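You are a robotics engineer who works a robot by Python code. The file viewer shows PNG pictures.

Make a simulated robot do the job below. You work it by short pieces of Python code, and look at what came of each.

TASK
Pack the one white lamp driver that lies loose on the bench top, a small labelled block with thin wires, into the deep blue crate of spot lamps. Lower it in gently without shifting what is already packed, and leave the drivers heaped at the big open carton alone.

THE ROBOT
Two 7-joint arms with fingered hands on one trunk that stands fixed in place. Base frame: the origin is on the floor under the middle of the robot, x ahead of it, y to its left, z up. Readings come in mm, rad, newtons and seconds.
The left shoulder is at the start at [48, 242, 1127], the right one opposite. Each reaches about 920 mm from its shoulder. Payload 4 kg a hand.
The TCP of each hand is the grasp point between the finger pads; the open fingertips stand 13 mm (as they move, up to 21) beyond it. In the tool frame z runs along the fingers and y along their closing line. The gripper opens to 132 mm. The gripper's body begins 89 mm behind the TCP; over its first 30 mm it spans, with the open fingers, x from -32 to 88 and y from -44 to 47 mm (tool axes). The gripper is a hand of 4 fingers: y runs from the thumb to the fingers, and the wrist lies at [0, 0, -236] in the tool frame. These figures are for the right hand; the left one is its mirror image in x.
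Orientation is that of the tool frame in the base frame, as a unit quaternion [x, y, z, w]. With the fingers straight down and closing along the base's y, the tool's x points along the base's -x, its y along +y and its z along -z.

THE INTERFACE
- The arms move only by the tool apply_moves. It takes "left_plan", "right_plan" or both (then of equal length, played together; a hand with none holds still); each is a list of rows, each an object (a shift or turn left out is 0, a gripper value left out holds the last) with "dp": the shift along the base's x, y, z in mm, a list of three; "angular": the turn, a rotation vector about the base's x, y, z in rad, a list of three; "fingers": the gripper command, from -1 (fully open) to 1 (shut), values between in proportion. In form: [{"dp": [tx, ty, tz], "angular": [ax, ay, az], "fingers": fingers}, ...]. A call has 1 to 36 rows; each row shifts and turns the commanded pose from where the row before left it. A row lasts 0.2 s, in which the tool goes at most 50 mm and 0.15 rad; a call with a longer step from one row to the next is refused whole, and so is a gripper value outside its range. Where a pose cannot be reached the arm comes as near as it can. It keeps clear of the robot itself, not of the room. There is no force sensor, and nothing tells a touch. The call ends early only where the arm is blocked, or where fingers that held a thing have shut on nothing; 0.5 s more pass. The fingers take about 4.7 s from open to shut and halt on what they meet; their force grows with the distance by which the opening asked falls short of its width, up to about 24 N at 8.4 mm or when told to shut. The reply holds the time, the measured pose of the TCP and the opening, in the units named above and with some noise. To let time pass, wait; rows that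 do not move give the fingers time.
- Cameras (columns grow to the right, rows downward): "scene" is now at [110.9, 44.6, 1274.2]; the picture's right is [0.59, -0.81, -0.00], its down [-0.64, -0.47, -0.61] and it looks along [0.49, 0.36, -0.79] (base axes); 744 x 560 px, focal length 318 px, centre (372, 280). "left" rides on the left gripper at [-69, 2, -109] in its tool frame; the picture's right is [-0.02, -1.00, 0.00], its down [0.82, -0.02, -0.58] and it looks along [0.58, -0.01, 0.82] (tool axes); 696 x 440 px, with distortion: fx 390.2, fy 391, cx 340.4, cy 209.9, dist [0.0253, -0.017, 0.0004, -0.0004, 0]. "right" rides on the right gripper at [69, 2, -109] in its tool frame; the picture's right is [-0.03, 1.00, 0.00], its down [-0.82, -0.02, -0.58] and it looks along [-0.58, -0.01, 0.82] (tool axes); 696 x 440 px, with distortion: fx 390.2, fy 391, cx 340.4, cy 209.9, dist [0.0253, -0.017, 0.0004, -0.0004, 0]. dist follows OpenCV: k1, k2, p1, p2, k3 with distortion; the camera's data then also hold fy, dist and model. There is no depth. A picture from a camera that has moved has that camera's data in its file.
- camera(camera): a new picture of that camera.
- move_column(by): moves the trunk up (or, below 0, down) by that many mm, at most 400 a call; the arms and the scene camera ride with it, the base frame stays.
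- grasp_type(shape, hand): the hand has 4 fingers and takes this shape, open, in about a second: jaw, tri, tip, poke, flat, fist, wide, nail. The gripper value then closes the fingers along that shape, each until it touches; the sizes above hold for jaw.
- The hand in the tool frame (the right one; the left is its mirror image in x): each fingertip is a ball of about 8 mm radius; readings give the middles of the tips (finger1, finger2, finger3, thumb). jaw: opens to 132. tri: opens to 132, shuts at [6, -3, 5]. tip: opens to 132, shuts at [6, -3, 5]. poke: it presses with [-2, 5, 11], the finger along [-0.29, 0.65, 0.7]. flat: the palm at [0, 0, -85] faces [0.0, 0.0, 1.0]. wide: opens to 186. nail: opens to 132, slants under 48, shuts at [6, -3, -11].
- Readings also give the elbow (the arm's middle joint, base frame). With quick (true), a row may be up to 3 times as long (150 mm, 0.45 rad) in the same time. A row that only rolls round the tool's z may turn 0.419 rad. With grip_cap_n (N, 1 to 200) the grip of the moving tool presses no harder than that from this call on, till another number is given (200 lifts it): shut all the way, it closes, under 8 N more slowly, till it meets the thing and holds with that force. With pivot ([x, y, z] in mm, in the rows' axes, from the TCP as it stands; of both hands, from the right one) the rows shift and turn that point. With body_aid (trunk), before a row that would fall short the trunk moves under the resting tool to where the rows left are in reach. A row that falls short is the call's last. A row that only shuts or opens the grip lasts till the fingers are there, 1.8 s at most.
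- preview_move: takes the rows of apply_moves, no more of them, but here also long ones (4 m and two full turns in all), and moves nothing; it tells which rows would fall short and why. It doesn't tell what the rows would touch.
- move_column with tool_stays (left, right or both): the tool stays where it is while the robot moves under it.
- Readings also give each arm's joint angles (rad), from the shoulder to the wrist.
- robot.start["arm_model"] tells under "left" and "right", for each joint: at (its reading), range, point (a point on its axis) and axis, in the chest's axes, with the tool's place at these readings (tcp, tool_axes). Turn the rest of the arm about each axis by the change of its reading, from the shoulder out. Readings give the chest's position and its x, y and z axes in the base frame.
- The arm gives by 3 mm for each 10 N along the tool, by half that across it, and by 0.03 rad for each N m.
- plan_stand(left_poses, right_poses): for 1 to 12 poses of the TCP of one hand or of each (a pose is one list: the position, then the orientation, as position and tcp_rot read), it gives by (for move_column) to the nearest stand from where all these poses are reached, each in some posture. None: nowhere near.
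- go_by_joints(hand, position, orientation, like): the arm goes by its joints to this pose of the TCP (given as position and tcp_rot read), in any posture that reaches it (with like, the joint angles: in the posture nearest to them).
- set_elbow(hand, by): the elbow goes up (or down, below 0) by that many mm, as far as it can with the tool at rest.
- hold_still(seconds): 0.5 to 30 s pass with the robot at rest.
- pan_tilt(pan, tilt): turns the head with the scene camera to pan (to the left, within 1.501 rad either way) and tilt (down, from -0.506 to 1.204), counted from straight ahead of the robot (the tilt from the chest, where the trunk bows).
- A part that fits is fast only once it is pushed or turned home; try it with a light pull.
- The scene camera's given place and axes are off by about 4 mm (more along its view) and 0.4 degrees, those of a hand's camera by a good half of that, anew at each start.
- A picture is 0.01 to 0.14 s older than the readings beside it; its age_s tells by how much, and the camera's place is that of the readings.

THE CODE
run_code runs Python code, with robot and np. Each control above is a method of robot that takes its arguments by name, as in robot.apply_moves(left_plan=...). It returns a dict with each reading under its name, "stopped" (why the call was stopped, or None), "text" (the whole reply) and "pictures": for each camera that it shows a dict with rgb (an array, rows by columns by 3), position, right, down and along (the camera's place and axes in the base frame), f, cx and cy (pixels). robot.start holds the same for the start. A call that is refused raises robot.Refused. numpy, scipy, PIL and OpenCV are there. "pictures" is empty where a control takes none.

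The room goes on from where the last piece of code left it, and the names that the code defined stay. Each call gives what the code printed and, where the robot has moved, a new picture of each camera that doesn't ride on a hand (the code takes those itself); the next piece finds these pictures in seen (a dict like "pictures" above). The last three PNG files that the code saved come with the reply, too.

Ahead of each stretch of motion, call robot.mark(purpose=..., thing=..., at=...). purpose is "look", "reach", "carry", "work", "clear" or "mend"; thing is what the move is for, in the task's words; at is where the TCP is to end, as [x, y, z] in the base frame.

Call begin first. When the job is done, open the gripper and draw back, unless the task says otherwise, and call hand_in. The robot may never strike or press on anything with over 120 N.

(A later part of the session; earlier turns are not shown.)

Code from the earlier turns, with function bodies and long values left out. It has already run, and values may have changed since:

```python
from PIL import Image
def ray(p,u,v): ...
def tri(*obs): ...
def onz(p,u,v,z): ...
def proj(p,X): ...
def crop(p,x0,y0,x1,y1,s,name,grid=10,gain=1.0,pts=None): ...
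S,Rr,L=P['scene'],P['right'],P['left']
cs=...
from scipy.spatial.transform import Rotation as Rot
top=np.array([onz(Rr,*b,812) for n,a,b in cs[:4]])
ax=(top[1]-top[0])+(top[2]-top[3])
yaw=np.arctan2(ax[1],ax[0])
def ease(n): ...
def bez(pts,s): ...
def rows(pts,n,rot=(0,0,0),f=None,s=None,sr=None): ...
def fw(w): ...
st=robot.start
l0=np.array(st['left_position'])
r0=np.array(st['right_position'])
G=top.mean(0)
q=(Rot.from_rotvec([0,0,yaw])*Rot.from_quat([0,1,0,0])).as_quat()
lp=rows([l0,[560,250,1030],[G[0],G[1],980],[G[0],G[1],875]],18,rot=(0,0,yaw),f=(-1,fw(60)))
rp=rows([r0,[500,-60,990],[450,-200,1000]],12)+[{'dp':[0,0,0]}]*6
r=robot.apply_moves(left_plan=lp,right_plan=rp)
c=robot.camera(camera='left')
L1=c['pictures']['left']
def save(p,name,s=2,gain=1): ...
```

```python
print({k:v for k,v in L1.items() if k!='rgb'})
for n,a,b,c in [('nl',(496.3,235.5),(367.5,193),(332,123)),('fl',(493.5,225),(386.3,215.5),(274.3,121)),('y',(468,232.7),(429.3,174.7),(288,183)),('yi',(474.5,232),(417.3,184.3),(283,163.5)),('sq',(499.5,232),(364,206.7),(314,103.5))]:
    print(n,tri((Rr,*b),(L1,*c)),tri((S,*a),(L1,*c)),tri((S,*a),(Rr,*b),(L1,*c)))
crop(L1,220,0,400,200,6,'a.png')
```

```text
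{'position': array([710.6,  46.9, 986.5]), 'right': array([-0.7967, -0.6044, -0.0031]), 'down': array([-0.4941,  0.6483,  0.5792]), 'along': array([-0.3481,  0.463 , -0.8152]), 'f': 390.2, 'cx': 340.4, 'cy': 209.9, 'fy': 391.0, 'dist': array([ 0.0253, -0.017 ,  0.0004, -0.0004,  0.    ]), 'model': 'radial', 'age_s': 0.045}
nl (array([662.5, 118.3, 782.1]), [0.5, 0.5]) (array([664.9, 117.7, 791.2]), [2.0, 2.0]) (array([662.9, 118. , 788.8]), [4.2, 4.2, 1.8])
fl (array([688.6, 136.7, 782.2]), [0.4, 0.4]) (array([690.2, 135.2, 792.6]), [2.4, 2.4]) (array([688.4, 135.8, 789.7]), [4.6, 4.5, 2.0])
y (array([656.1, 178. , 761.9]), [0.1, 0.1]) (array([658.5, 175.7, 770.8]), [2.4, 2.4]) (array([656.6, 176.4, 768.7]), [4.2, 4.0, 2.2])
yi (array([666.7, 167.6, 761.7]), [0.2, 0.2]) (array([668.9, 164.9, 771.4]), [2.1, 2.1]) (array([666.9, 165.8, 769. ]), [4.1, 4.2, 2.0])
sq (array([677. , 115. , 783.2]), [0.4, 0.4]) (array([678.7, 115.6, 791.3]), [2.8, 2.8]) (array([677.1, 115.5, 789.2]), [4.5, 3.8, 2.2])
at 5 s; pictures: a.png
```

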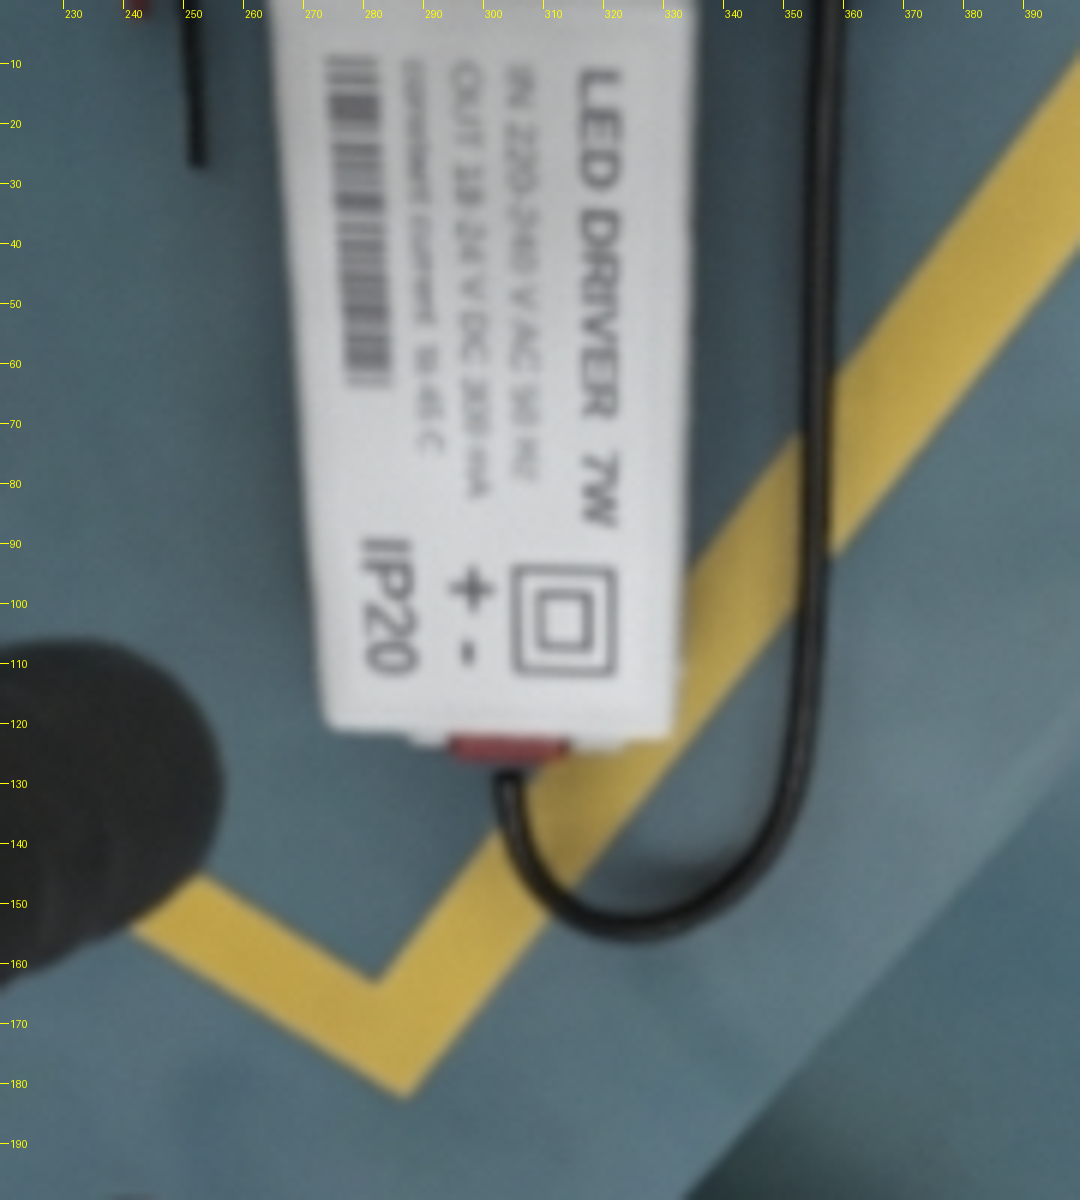

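```python
def tips(r,h='left'):
    R=Rot.from_quat(r[h+'_tcp_rot']); return R.apply(np.array(r[h+'_fingertips']))+np.array(r[h+'_position'])
S1=seen['scene']
crop(S1,480,160,580,260,10,'a.png',pts=[proj(S1,t) for t in tips(r)],gain=1.4)
crop(L1,180,80,520,260,4,'b.png',pts=[proj(L1,t) for t in tips(r)],gain=1.6,grid=20)
crop(S,445,160,595,250,8,'c.png',pts=[proj(S,t) for t in tips(st,'right')],gain=1.4)
top=np.array([onz(Rr,*b,782.5) for n,a,b in cs[:4]])
print(top,top.mean(0),[np.linalg.norm(top[i]-top[(i+1)%4]).round(1) for i in range(4)])
a=[onz(L1,*p,782.5) for p in [(331.5,123),(335.7,0),(264.5,0),(273.7,121)]]
print(a, np.degrees(np.arctan2(*(a[1]-a[0]+a[2]-a[3])[1::-1])))
print('lead',[onz(L1,*p,769) for p in [(357.5,0),(356,60),(353.5,120),(325,154)]], tri((Rr,394,178),(L1,325,154)))
```

```text
[[662.  117.8 782.5]
 [697.3  68.4 782.5]
 [723.3  87.2 782.5]
 [688.2 136.2 782.5]] [692.7 102.4 782.5] [np.float64(60.7), np.float64(32.1), np.float64(60.3), np.float64(32.0)]
[array([663. , 118.8, 782.5]), array([697. ,  69.4, 782.5]), array([723.2,  89.3, 782.5]), array([689. , 137.2, 782.5])] -54.9724267161246
lead [array([687.6,  64.4, 769. ]), array([670.5,  87. , 769. ]), array([650.7, 114.3, 769. ]), array([651. , 142.4, 769. ])] (array([652.1, 141.9, 772.3]), [1.0, 1.0])
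at 5 s; pictures: a.png, b.png, c.png
```

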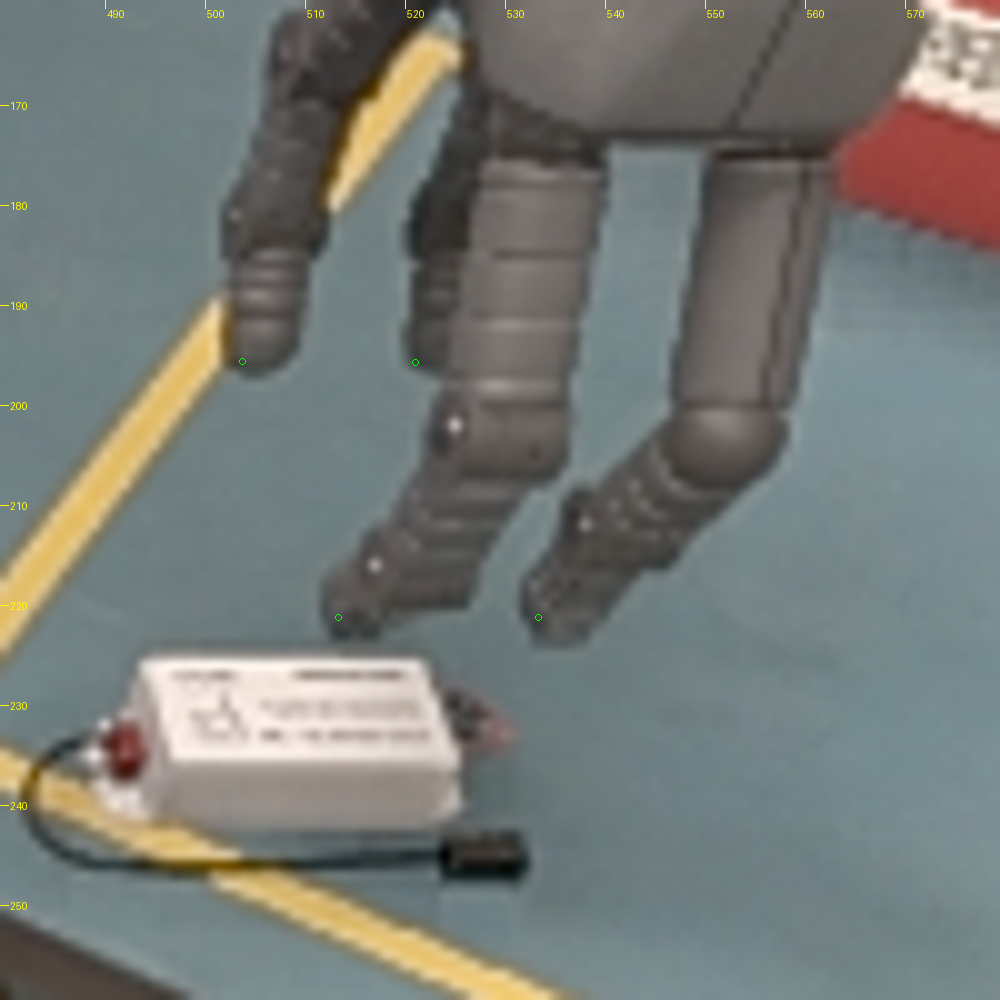

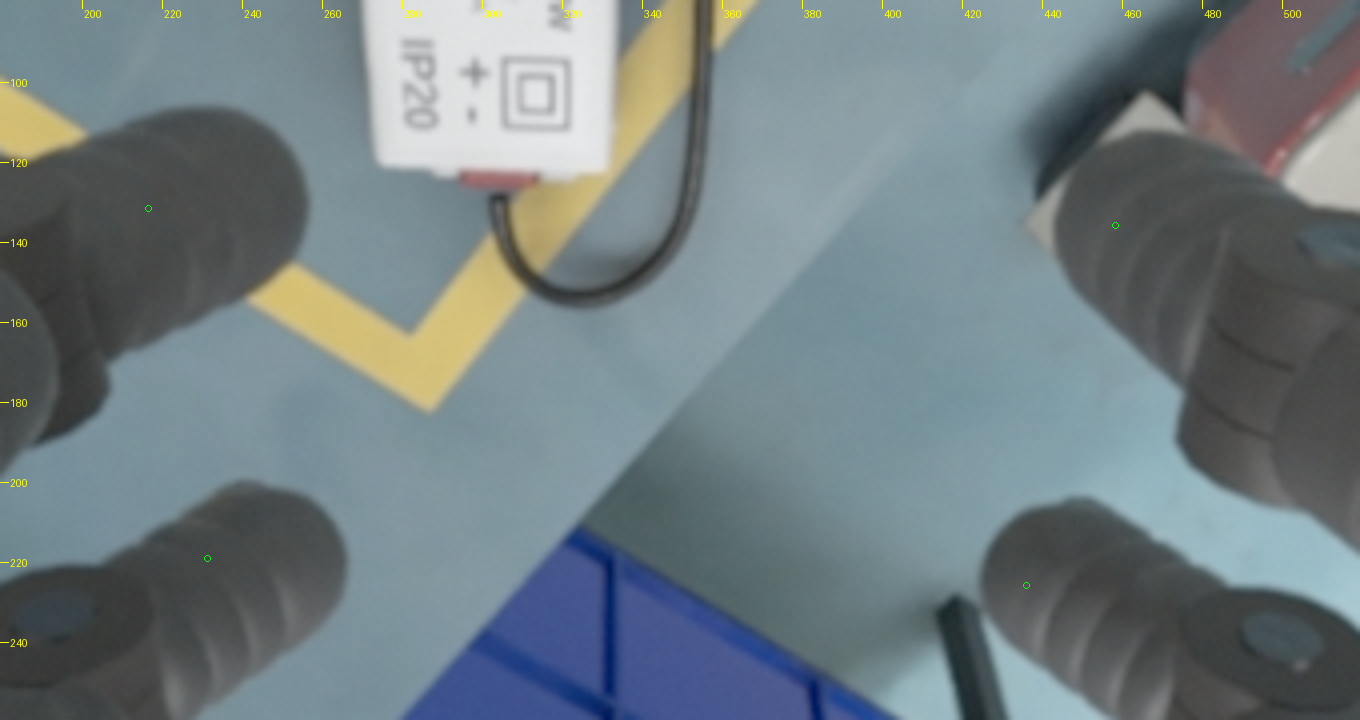

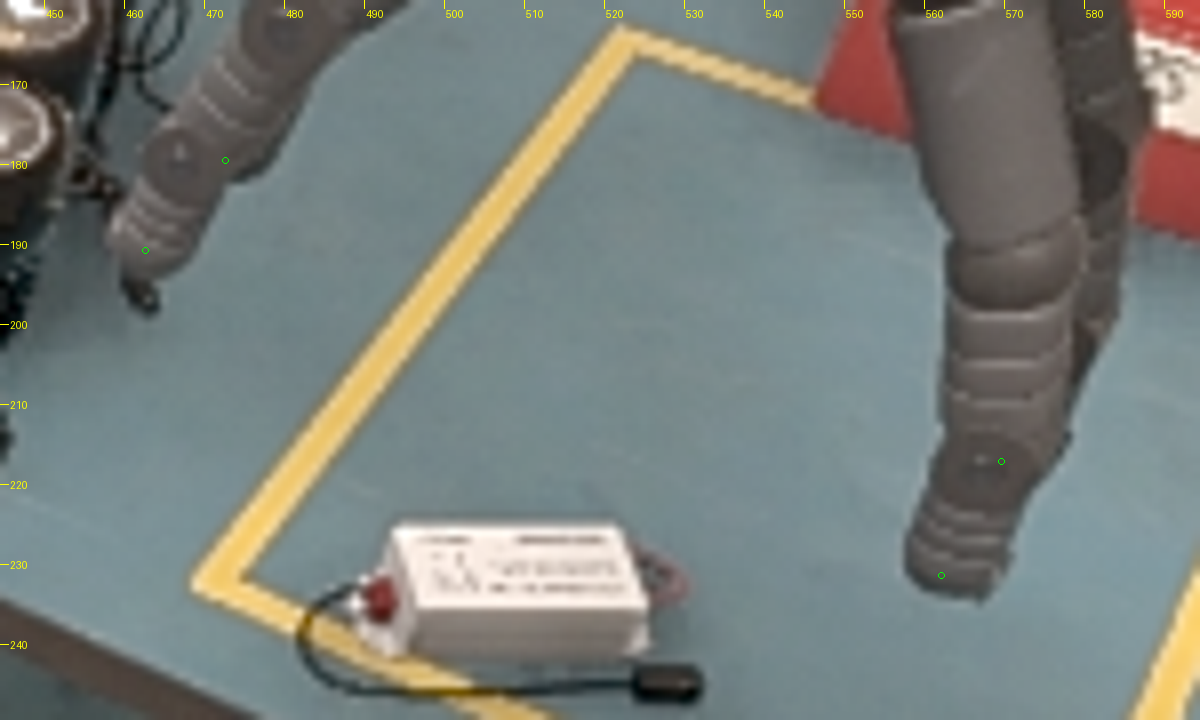

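```python
def ball(p,X,rad=8):
    d=X-p['position'];D=np.linalg.norm(d);d=d/D
    a=np.cross(d,[1,0.3,0.1]);a/=np.linalg.norm(a);b=np.cross(d,a)
    return [proj(p,X+rad*(np.cos(t)*a+np.sin(t)*b)) for t in np.linspace(0,6.283,24,endpoint=False)]+[proj(p,X)]
crop(Rr,70,80,630,260,3,'a.png',pts=sum([ball(Rr,t) for t in tips(st,'right')],[]),gain=1.6,grid=20)
crop(L,70,80,630,260,3,'b.png',pts=sum([ball(L,t) for t in tips(st,'left')],[]),gain=1.6,grid=20)
crop(L1,180,80,520,260,5,'c.png',pts=sum([ball(L1,t) for t in tips(r)],[]),gain=1.6,grid=20)
print([proj(Rr,t).round(1) for t in tips(st,'right')]);print([proj(L,t).round(1) for t in tips(st,'left')]);print([proj(L1,t).round(1) for t in tips(r)])
print([proj(S1,t).round(1) for t in tips(r)]);print([proj(S,t).round(1) for t in tips(st,'right')]);print([proj(S,t).round(1) for t in tips(st,'left')])
r1=r
```

```text
[array([582.3, 128.8]), array([549.3, 221.5]), array([141.8, 227.8]), array([103. , 135.7])]
[array([101.1, 120.5]), array([133.1, 219.6]), array([539.3, 224.5]), array([575.3, 133.1])]
[array([216.7, 131.7]), array([231.5, 219. ]), array([436.2, 226. ]), array([458.4, 135.9])]
[array([521. , 195.7]), array([503.8, 195.7]), array([513.3, 221.2]), array([533.3, 221.2])]
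[array([462.7, 190.9]), array([472.7, 179.6]), array([569.7, 217.2]), array([562.1, 231.4])]
[array([231.6, 110.7]), array([211.5, 119.8]), array([279.1, 149.5]), array([297.3, 139.1])]
at 5 s; pictures: a.png, b.png, c.png
```

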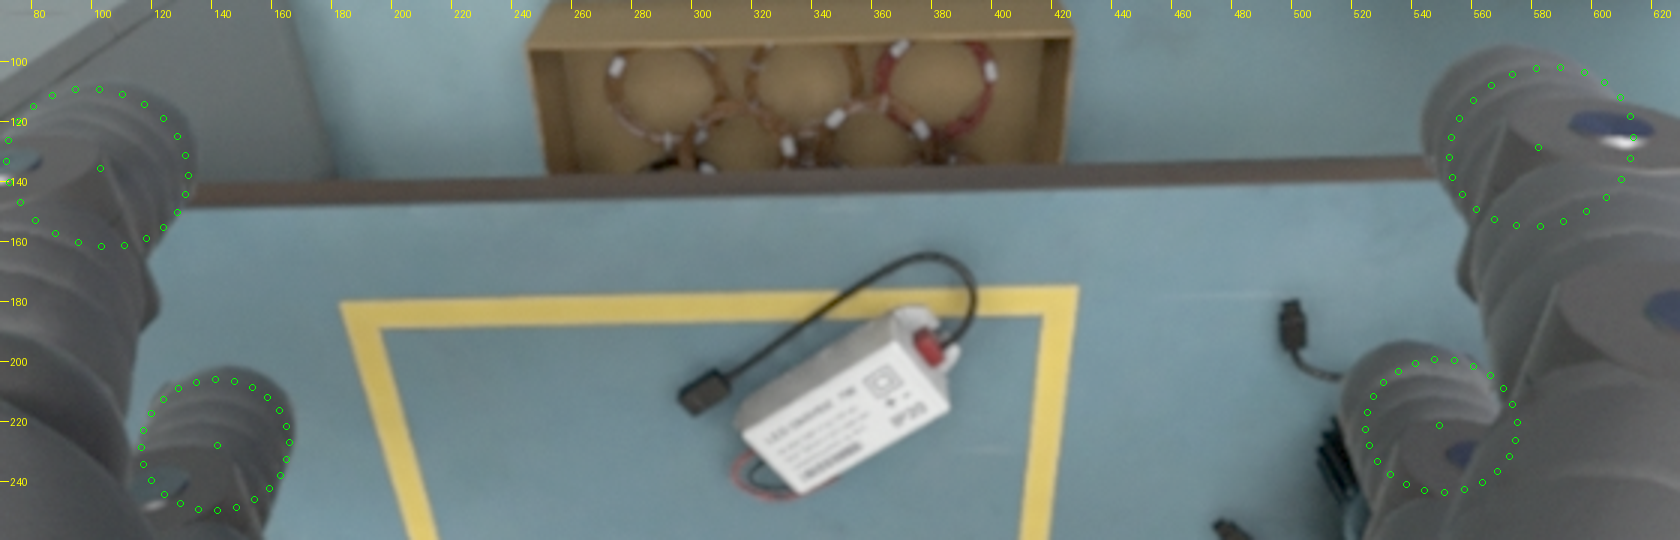

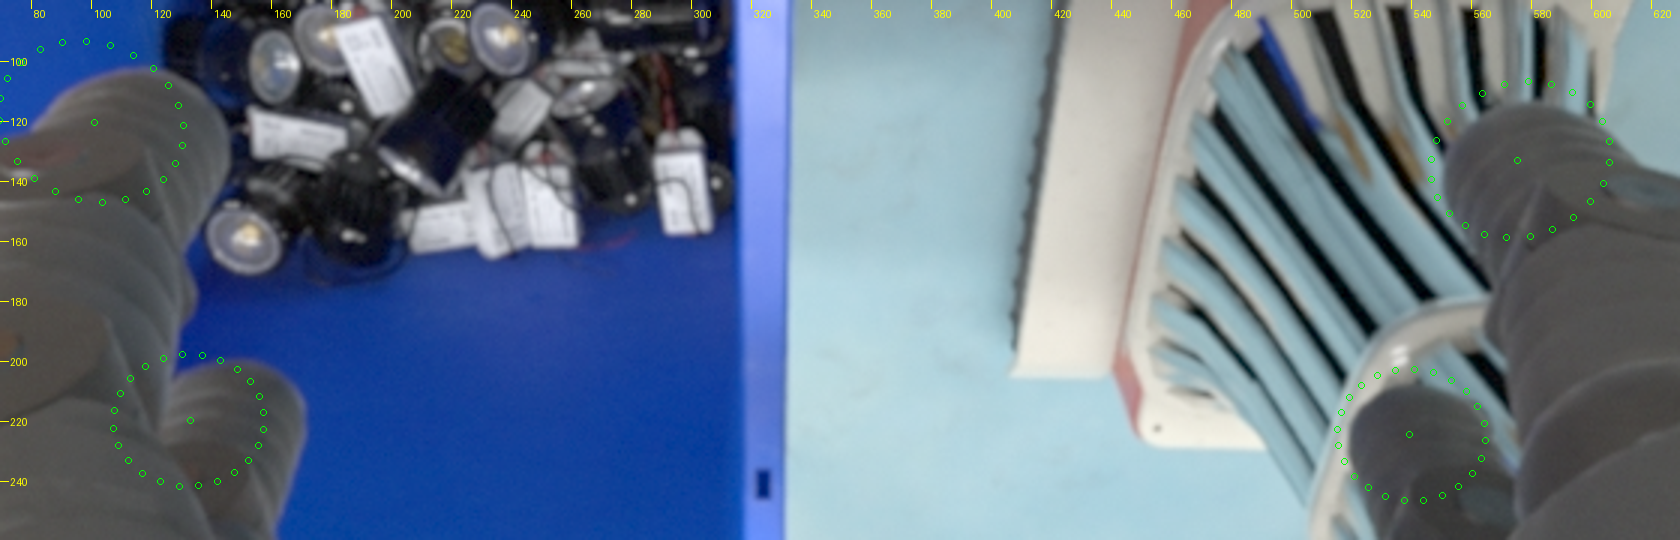

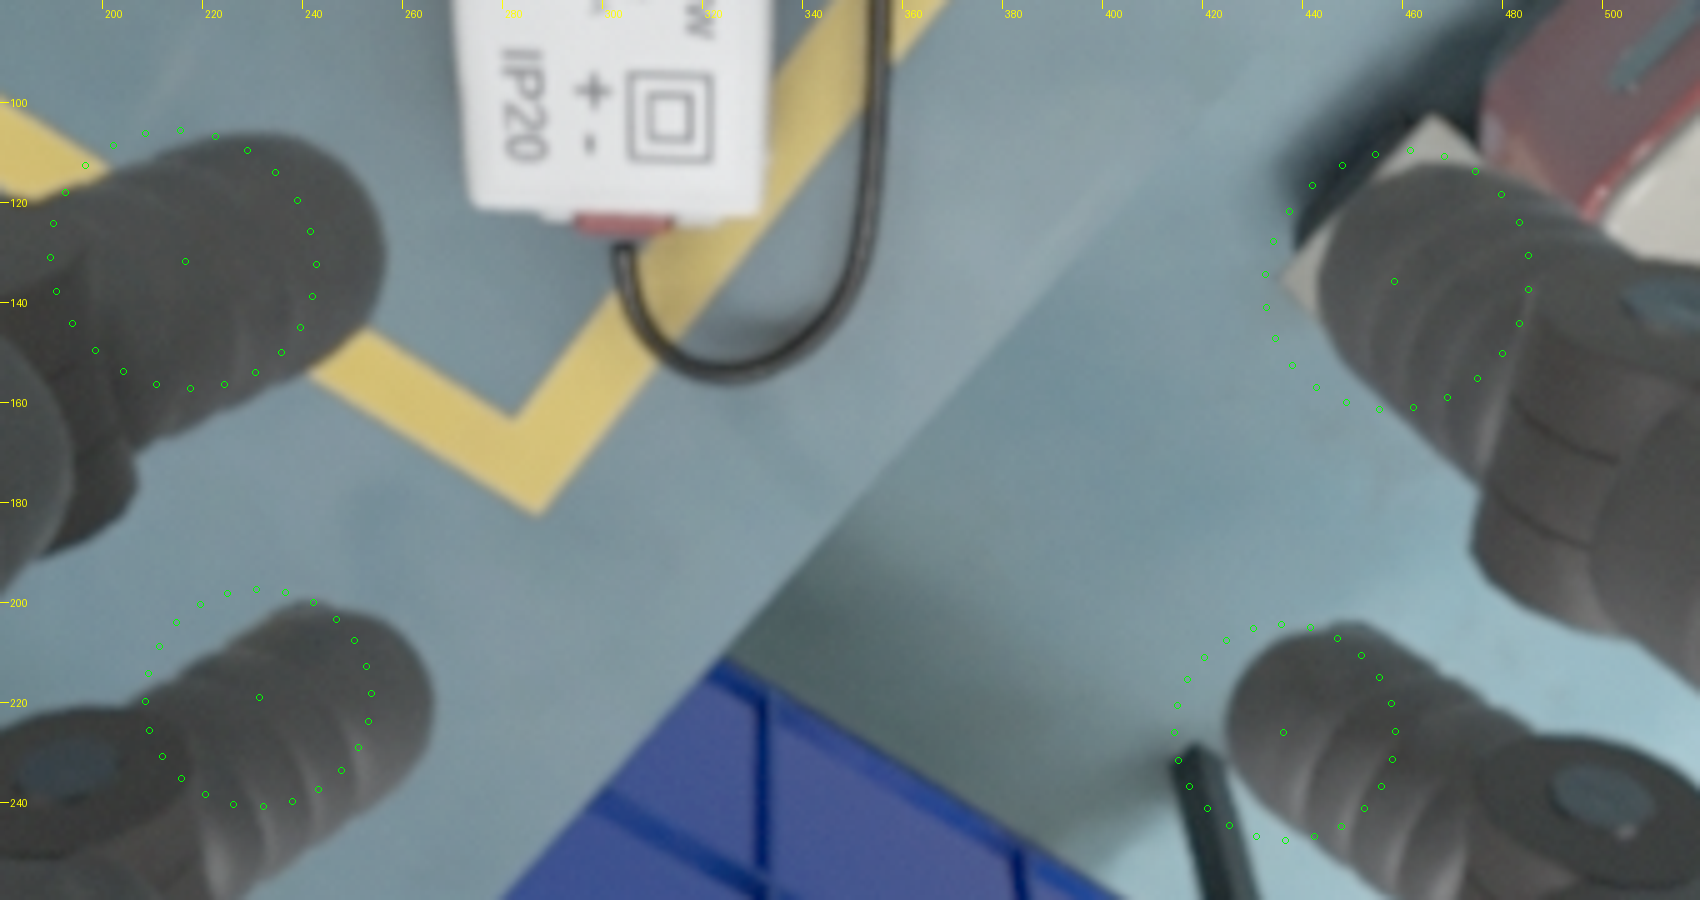

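```python
from scipy.optimize import least_squares
def corr(p,e):
    M=np.stack([p['right'],p['down'],p['along']],1); U,_,V=np.linalg.svd(M); M=U@V
    q=dict(p); q['position']=p['position']+M@e[:3]; M2=M@Rot.from_rotvec(e[3:]).as_matrix()
    q['right'],q['down'],q['along']=M2.T; return q
known=[]
def addk(cam,p,T,d,s):
    for t,dd in zip(T,d):
        if dd is not None: known.append((cam,p,t,proj(p,t)+np.array(dd),s))
addk(2,Rr,tips(st,'right'),[(-9,-7),(-8,-6),(2,-4),(2.5,-1.5)],2.5)
addk(1,L,tips(st,'left'),[(15,8),(14,2),(4,5),(5,7)],2.5)
addk(1,L1,tips(r1),[(14,0),(12.5,2),(10,-1),(10.5,2)],2.5)
addk(0,S1,tips(r1),[(2.3,-2),(1.7,-2),(1.7,-1.3),(1.7,-1)],0.7)
addk(0,S,tips(st,'right'),[(0.5,-1.5),None,None,(0.3,-1.8)],1.0)
feat=[]
for n,a,b,c in [('nl',(496.3,235.5),(367.5,193),(331.7,122.7)),('fl',(493.5,225),(386.3,215.5),(273.7,121)),('y',(468,232.7),(429.3,174.7),(287,183)),('yi',(474.5,232),(417.3,184.3),(282.3,163.5)),('sq',None,(364,206.7),(313.5,103)),('nr',(525.3,235.5),(316.5,224.5),None),('fr',(521.3,225),(336.5,244.5),None),('ynr',(578.7,281.3),(182.7,180.3),None),('base',(495.5,241.3),(366,183.5),None)]:
    feat.append((n,[(k,p,o) for k,p,o in [(0,S,a),(2,Rr,b),(1,L1,c)] if o is not None]))
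sig=np.array([[3,3,5,.006,.006,.006],[2.3,2.3,3,.004,.004,.004],[2.3,2.3,3,.004,.004,.004]])
def res(x):
    E=x[:18].reshape(3,6)*sig; X=x[18:].reshape(-1,3); o=list(x[:18])
    for k,p,t,uv,s in known: o+=list((proj(corr(p,E[k]),t)-uv)/s)
    for i,(n,ob) in enumerate(feat):
        for k,p,uv in ob: o+=list((proj(corr(p,E[k]),X[i])-uv)/0.7)
    for i in (1,4,5,6): o.append((X[i,2]-X[0,2])/0.3)
    for i in (3,7): o.append((X[i,2]-X[2,2])/0.3)
    return np.array(o)
x0=np.r_[np.zeros(18),np.concatenate([tri(*[(p,*uv) for k,p,uv in ob])[0] for n,ob in feat])]
sol=least_squares(res,x0); E=sol.x[:18].reshape(3,6)*sig; X=sol.x[18:].reshape(-1,3)
np.set_printoptions(suppress=True,precision=4)
print(E,sol.cost); cov=np.linalg.inv(sol.jac.T@sol.jac); sd=np.sqrt(np.diag(cov))[18:].reshape(-1,3)
for (n,_),x,s in zip(feat,X,sd): print(n,x.round(1),s.round(1))
C=X[[0,1,5,6]].mean(0); ax=X[5]-X[0]+X[6]-X[1]; print(C,np.degrees(np.arctan2(ax[1],ax[0])),np.linalg.norm(ax)/2,np.linalg.norm(X[0]-X[1]))
```

```text
[[ 0.5101 -0.8526 -2.6012 -0.0061 -0.0065  0.0042]
 [-3.3466 -0.9635 -2.6411 -0.0018 -0.0012 -0.0009]
 [ 0.8935  1.0395 -3.1483 -0.0087  0.0011  0.0009]] 22.45589404500222
nl [666.8 119.6 783.6] [0.5 0.5 1. ]
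fl [693.  138.2 783.6] [0.5 0.6 1. ]
y [660.5 180.1 762.8] [0.6 0.7 1.2]
yi [671.  169.3 762.8] [0.6 0.7 1.2]
sq [681.5 116.4 783.7] [0.5 0.5 1. ]
nr [702.3  69.4 783.6] [1.1 0.8 1. ]
fr [728.9  88.4 783.6] [1.2 0.8 1. ]
ynr [661.  -60.1 762.8] [1.2 1.  1.2]
base [664.7 118.5 769.3] [3.7 0.8 5.2]
[697.7517 103.9186 783.6016] -54.45941470486245 61.37927036602045 32.20882573593248
at 5 s; pictures: none, as the robot has not moved
```

```python
def cam(name='left'):
    c=robot.camera(camera=name); p=c['pictures'][name]
    return corr(p,E[{'scene':0,'left':1,'right':2}[name]])
c=robot.camera(camera='left'); print(c.keys(), c['pictures']['left']['position'])
p0=np.array(r1['left_position']); T=np.array([C[0],C[1],782.0])
lp=rows([p0,[T[0],T[1],850],[T[0],T[1],820],T],8,f=(fw(60),fw(52)))
robot.mark(purpose='reach',thing='white lamp driver',at=[float(v) for v in T])
r=robot.apply_moves(left_plan=lp); print(r['text'])
L2=cam(); save(L2,'a.png'); S2=cam('scene'); crop(S2,460,180,560,270,10,'b.png',gain=1.3)
print([proj(L2,x).round(1) for x in X[[0,1,5,6]]])
```

```text
dict_keys(['stopped', 'text', 'taken', 'pictures']) [710.6  46.9 986.5]
t: 6.7
left_position: [697.4, 102.1, 781.0]
left_tcp_rot: [0.456, 0.89, 0.001, -0.001]
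left_gripper_width: 51.2
left_shape: jaw
left_fingertips: [[-18.2, 33.3, 4.9], [17.3, 34.3, 4.5], [18.4, -34.8, 4.8], [-18.5, -34.0, 4.8]]
left_joint angles: [1.506, 0.044, -1.546, 0.536, -1.677, 1.433, -2.021]
left_elbow: [397.3, 228.7, 1068.0]
right_position: [448.5, -201.6, 1001.9]
right_tcp_rot: [0.0, 1.0, 0.0, -0.001]
right_gripper_width: 132.3
right_shape: jaw
right_fingertips: [[17.3, 73.9, 5.0], [-18.6, 74.1, 5.3], [-18.0, -74.5, 5.6], [18.9, -74.3, 4.6]]
right_joint angles: [1.782, 0.838, -1.363, 2.009, 1.759, -1.798, -0.372]
right_elbow: [303.8, -484.1, 1164.1]
left joints allow a turn about the tool's z of: [0.873, -5.061]
trunk travel left (down, up): [-355.0, 401.0]
chest position: [29.8, 0.6, 1129.0]
chest axes: [[0.9943, 0.0, -0.107], [0.0, 1.0, 0.0001], [0.107, -0.0001, 0.9943]]
head pan, tilt: [0.63, 0.915]
[array([382.2, 265.2]), array([297.6, 263.1]), array([402.3, 110.1]), array([289.2, 106.8])]
at 7 s; pictures: scene, a.png, b.png
```

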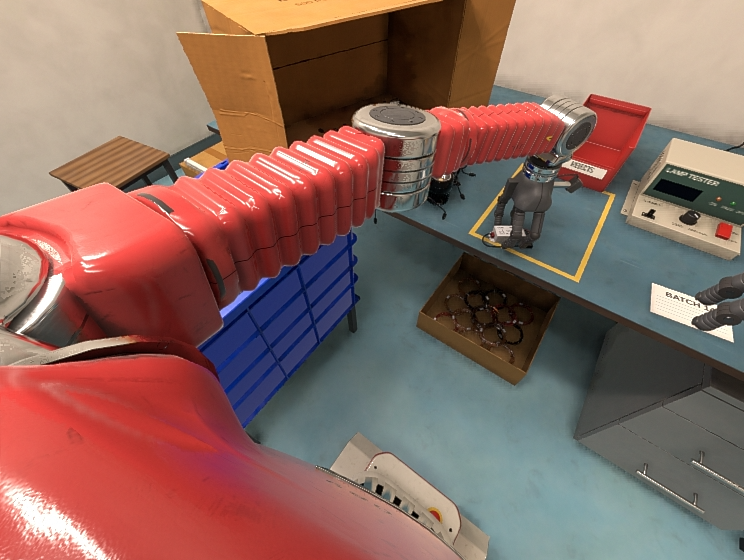

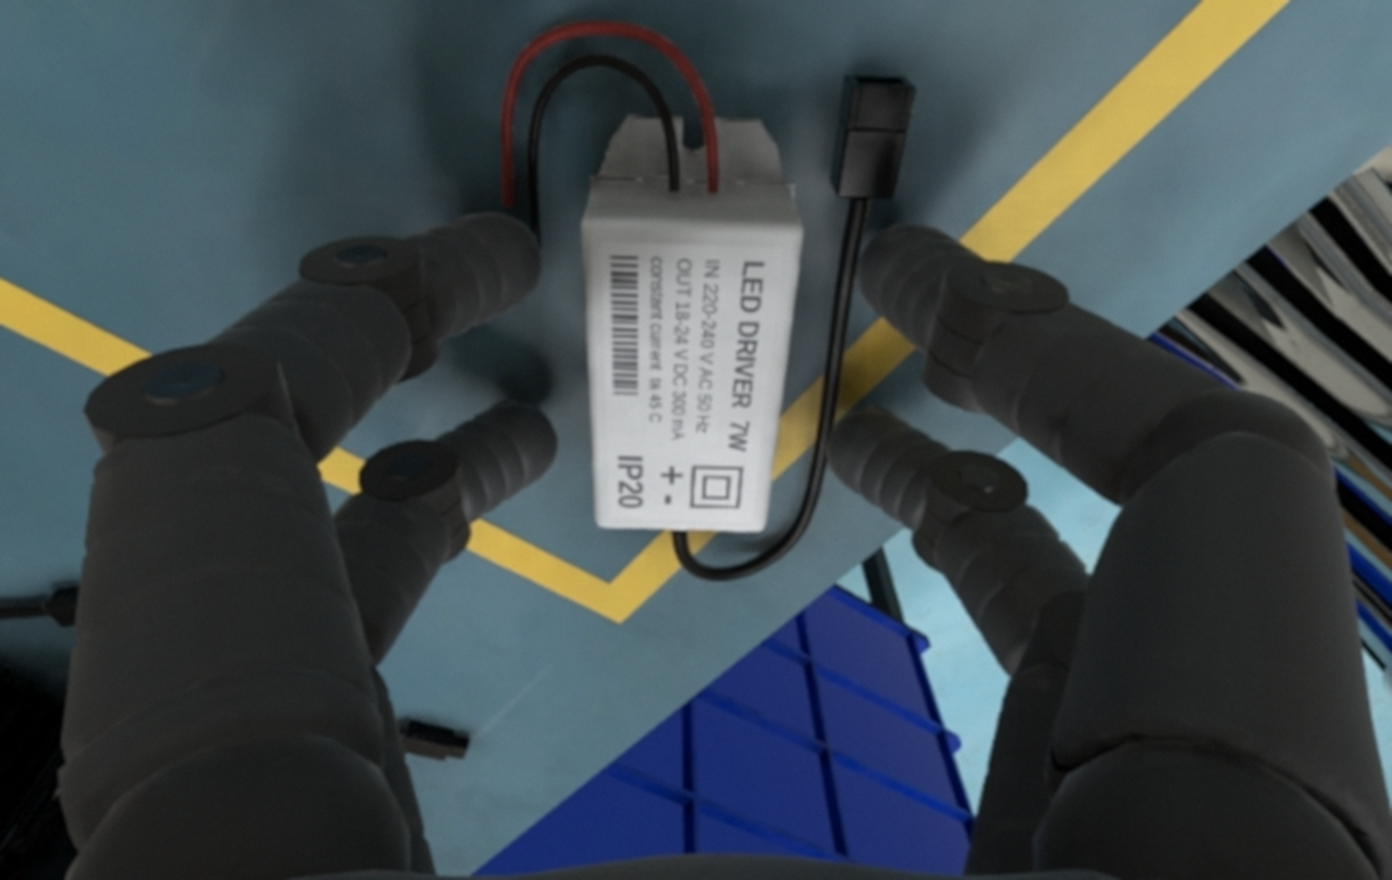

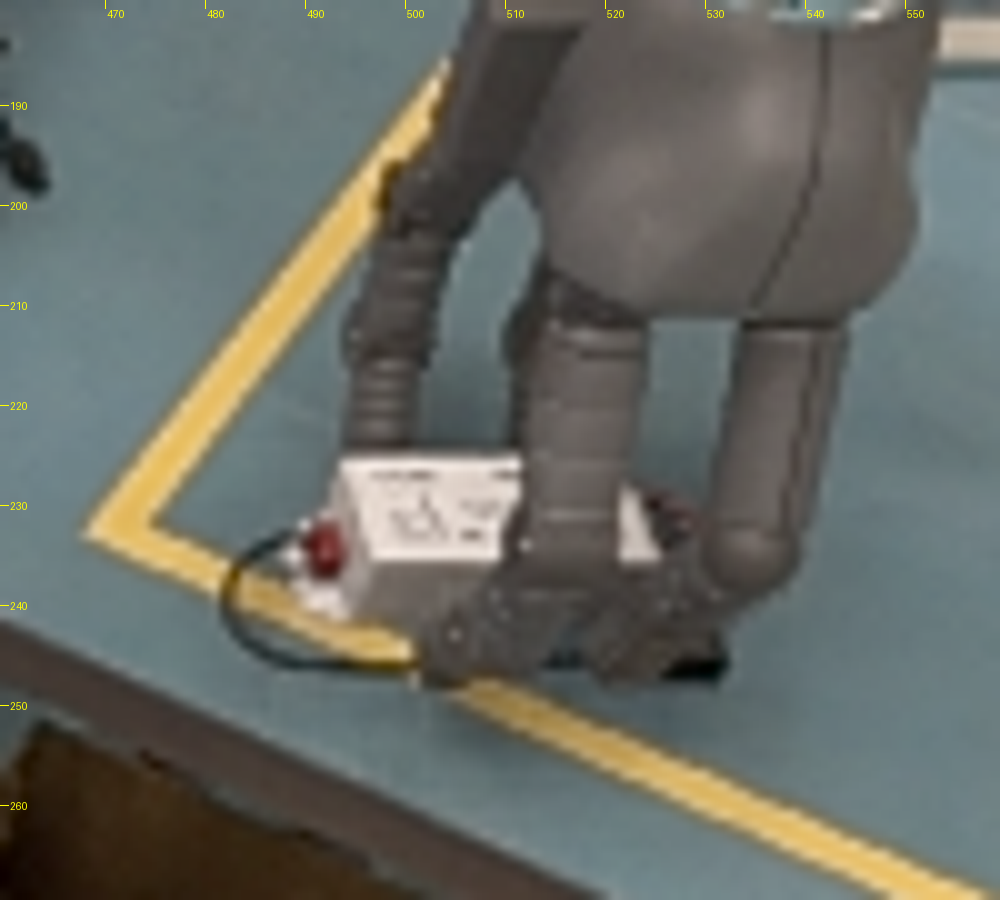

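```python
r=robot.apply_moves(left_plan=[{'fingers':1}],grip_cap_n=12); print(r['text'])
L3=cam(); save(L3,'a.png')
```

```text
t: 8.4
left_position: [697.6, 102.5, 781.3]
left_tcp_rot: [0.456, 0.89, 0.002, -0.001]
left_gripper_width: 29.5
left_shape: jaw
left_fingertips: [[-18.0, 21.7, 4.6], [18.6, 22.1, 4.7], [18.3, -22.1, 4.6], [-17.8, -21.6, 5.1]]
left_joint angles: [1.506, 0.045, -1.546, 0.538, -1.677, 1.433, -2.021]
left_elbow: [395.8, 228.5, 1064.5]
right_position: [448.5, -201.5, 1001.9]
right_tcp_rot: [0.0, 1.0, 0.0, -0.001]
right_gripper_width: 132.3
right_shape: jaw
right_fingertips: [[17.3, 73.9, 5.0], [-18.6, 74.1, 5.3], [-18.0, -74.5, 5.6], [18.9, -74.3, 4.6]]
right_joint angles: [1.782, 0.838, -1.363, 2.009, 1.759, -1.798, -0.372]
right_elbow: [303.8, -484.1, 1164.1]
left joints allow a turn about the tool's z of: [0.873, -5.061]
trunk travel left (down, up): [-355.0, 401.0]
chest position: [29.8, 0.7, 1129.0]
chest axes: [[0.9943, 0.0, -0.107], [0.0, 1.0, 0.0], [0.107, 0.0, 0.9943]]
head pan, tilt: [0.63, 0.915]
at 8 s; pictures: scene, a.png
```

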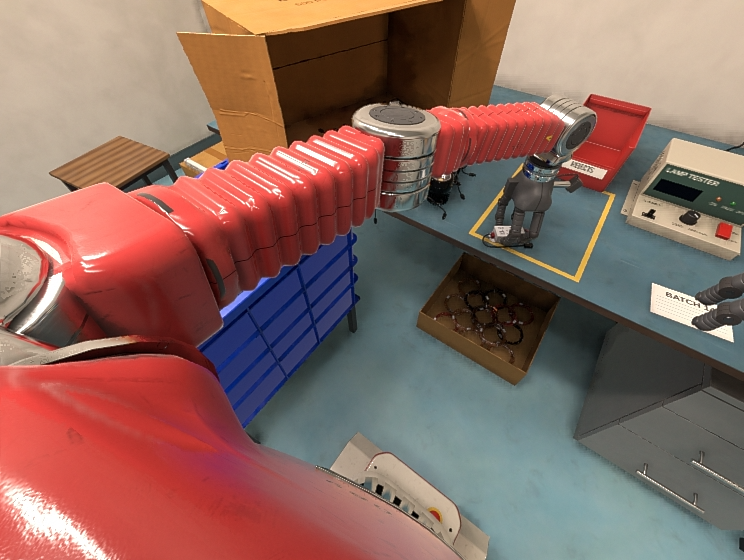

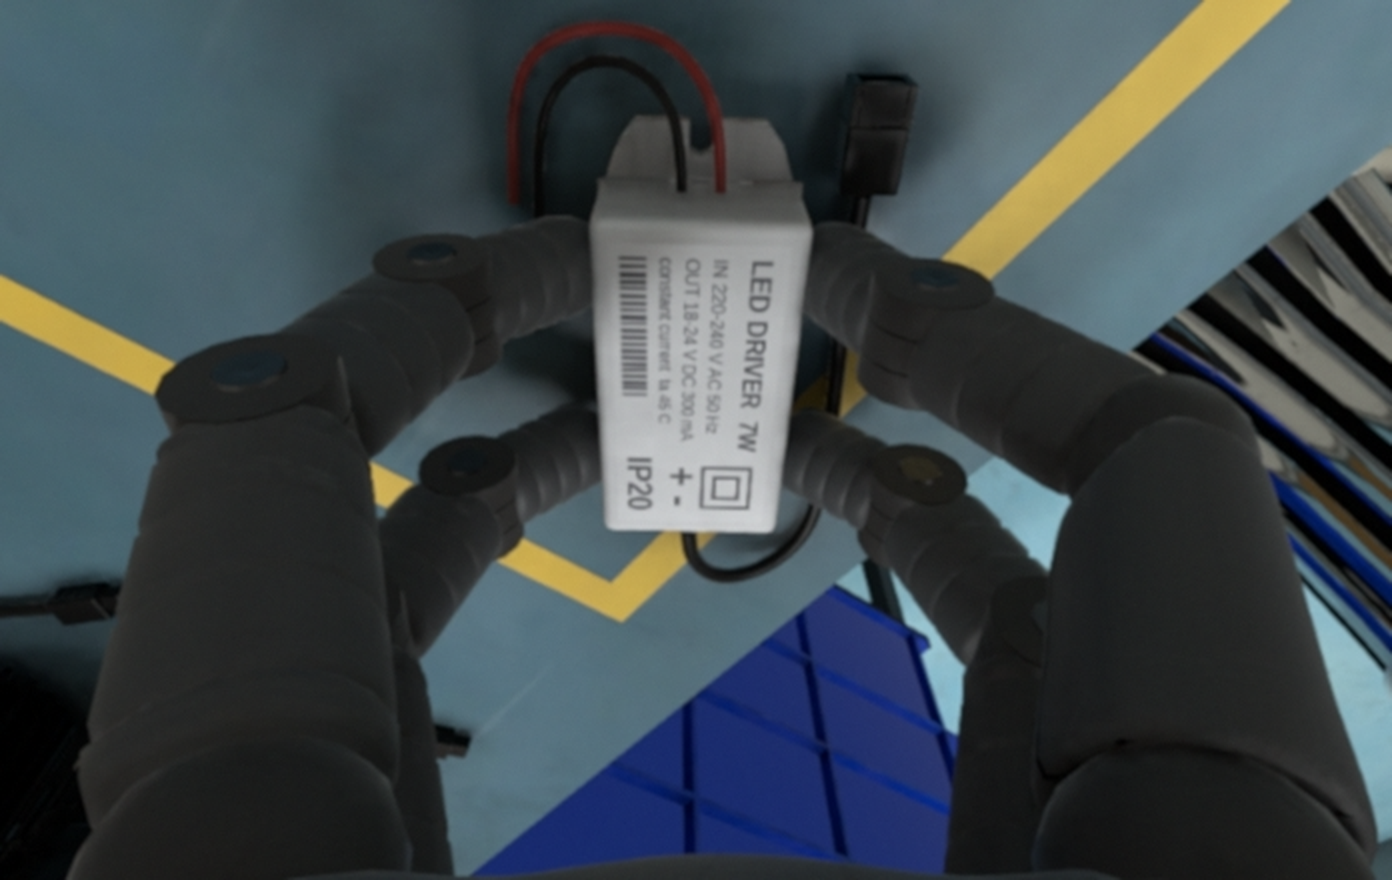

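```python
r3=r
Sc=corr(S,E[0]); Lc=corr(L,E[1])
a=onz(Sc,293,187,764); b=onz(Sc,233,180,764); print(a,b)
for z in (1050,1100,1150): print(z,proj(Sc,[a[0],a[1],z]),proj(Sc,[b[0],b[1],z]))
for n,a,b in [('slot',(72.5,248),(6,235)),('lamp1',(146,332.5),(151,159)),('lamp2',(188.5,322.5),(161,102)),('lamp3',(213,316),(168,63))]:
    print(n,tri((Sc,*a),(Lc,*b)))
p0=np.array(r['left_position']); T=np.array([330,620,900.])
lp=rows([p0,p0+[0,0,170],[560,130,940],[400,350,940],T],24,rot=(0,0,-yaw),sr=np.r_[np.zeros(4),ease(20)])
print(np.round(p0+np.cumsum([x['dp'] for x in lp],0))); print(max(np.linalg.norm(x['dp']) for x in lp))
print(robot.preview_move(left_plan=lp+[{'dp':[-40,30,-200]},{'dp':[-20,10,-100]},{'dp':[0,0,-100]},{'dp':[0,0,-100]}])['text'])
```

```text
[548.4 624.8 764. ] [476.5 777.5 764. ]
1050 [261.9538  60.6559] [181.0877  55.2616]
1100 [253.954   28.0885] [167.8611  23.4703]
1150 [244.739   -9.4257] [152.7012 -12.968 ]
slot (array([106.1, 920. , 731.5]), [0.2, 0.2])
lamp1 (array([ 72.6, 845.5, 445.5]), [0.5, 0.5])
lamp2 (array([170.1, 823.2, 388.5]), [0.6, 0.6])
lamp3 (array([236.3, 806.2, 355.6]), [1.3, 1.3])
[[698. 103. 785.]
 [697. 103. 796.]
 [696. 103. 813.]
 [691. 104. 836.]
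 [680. 108. 862.]
 [662. 117. 887.]
 [635. 133. 907.]
 [605. 155. 919.]
 [573. 183. 927.]
 [542. 214. 931.]
 [512. 249. 932.]
 [484. 286. 932.]
 [458. 324. 931.]
 [434. 363. 928.]
 [413. 402. 925.]
 [395. 440. 922.]
 [378. 476. 918.]
 [365. 510. 914.]
 [354. 541. 911.]
 [345. 568. 907.]
 [338. 589. 904.]
 [334. 606. 902.]
 [331. 616. 901.]
 [330. 620. 900.]]
46.366365199451494
every row is in reach
left fingertips at the last pose, as now bent (base frame): [[288.0, 682.0, 395.0], [252.0, 682.0, 395.0], [252.0, 638.0, 395.0], [288.0, 639.0, 395.0]]
at 8 s; pictures: scene
```

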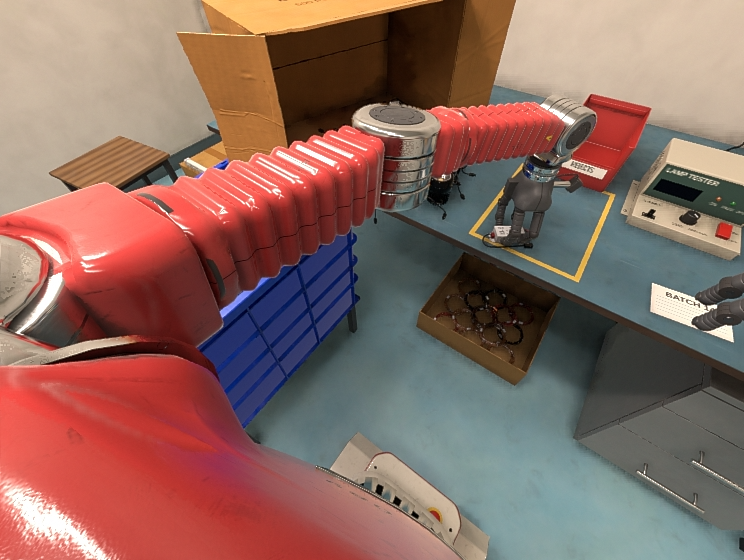

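```python
T=np.array([325,640,870.])
lp=rows([p0,p0+[0,0,170],[560,130,940],[390,380,950],T],25,rot=(0,0,-yaw),sr=np.r_[np.zeros(4),ease(21)])
robot.mark(purpose='carry',thing='white lamp driver',at=[float(v) for v in T])
r=robot.apply_moves(left_plan=lp); print(r['text']); r4=r
L4=cam(); save(L4,'a.png',gain=1.4); crop(L4,100,0,520,230,4,'b.png',gain=1.6,grid=20)
```

```text
t: 13.7
left_position: [324.0, 639.3, 869.2]
left_tcp_rot: [0.001, 1.0, -0.003, -0.001]
left_gripper_width: 29.4
left_shape: jaw
left_fingertips: [[-18.0, 21.7, 4.6], [18.6, 22.1, 4.7], [18.3, -22.1, 4.6], [-17.8, -21.6, 5.1]]
left_joint angles: [1.538, 1.792, -1.517, 1.744, -1.55, 1.487, -1.623]
left_elbow: [0.8, 593.7, 1136.8]
right_position: [448.2, -201.4, 1002.0]
right_tcp_rot: [0.0, 1.0, 0.0, -0.001]
right_gripper_width: 132.3
right_shape: jaw
right_fingertips: [[17.3, 73.9, 5.0], [-18.6, 74.1, 5.3], [-18.0, -74.5, 5.6], [18.9, -74.3, 4.6]]
right_joint angles: [1.796, 0.84, -1.379, 2.007, 1.766, -1.789, -0.374]
right_elbow: [302.2, -485.4, 1166.7]
left joints allow a turn about the tool's z of: [1.396, -4.538]
trunk travel left (down, up): [-355.0, 401.0]
chest position: [29.5, 0.9, 1128.4]
chest axes: [[0.9943, -0.0001, -0.107], [0.0001, 1.0, -0.0002], [0.107, 0.0002, 0.9943]]
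head pan, tilt: [0.63, 0.915]
at 14 s; pictures: scene, a.png, b.png
```

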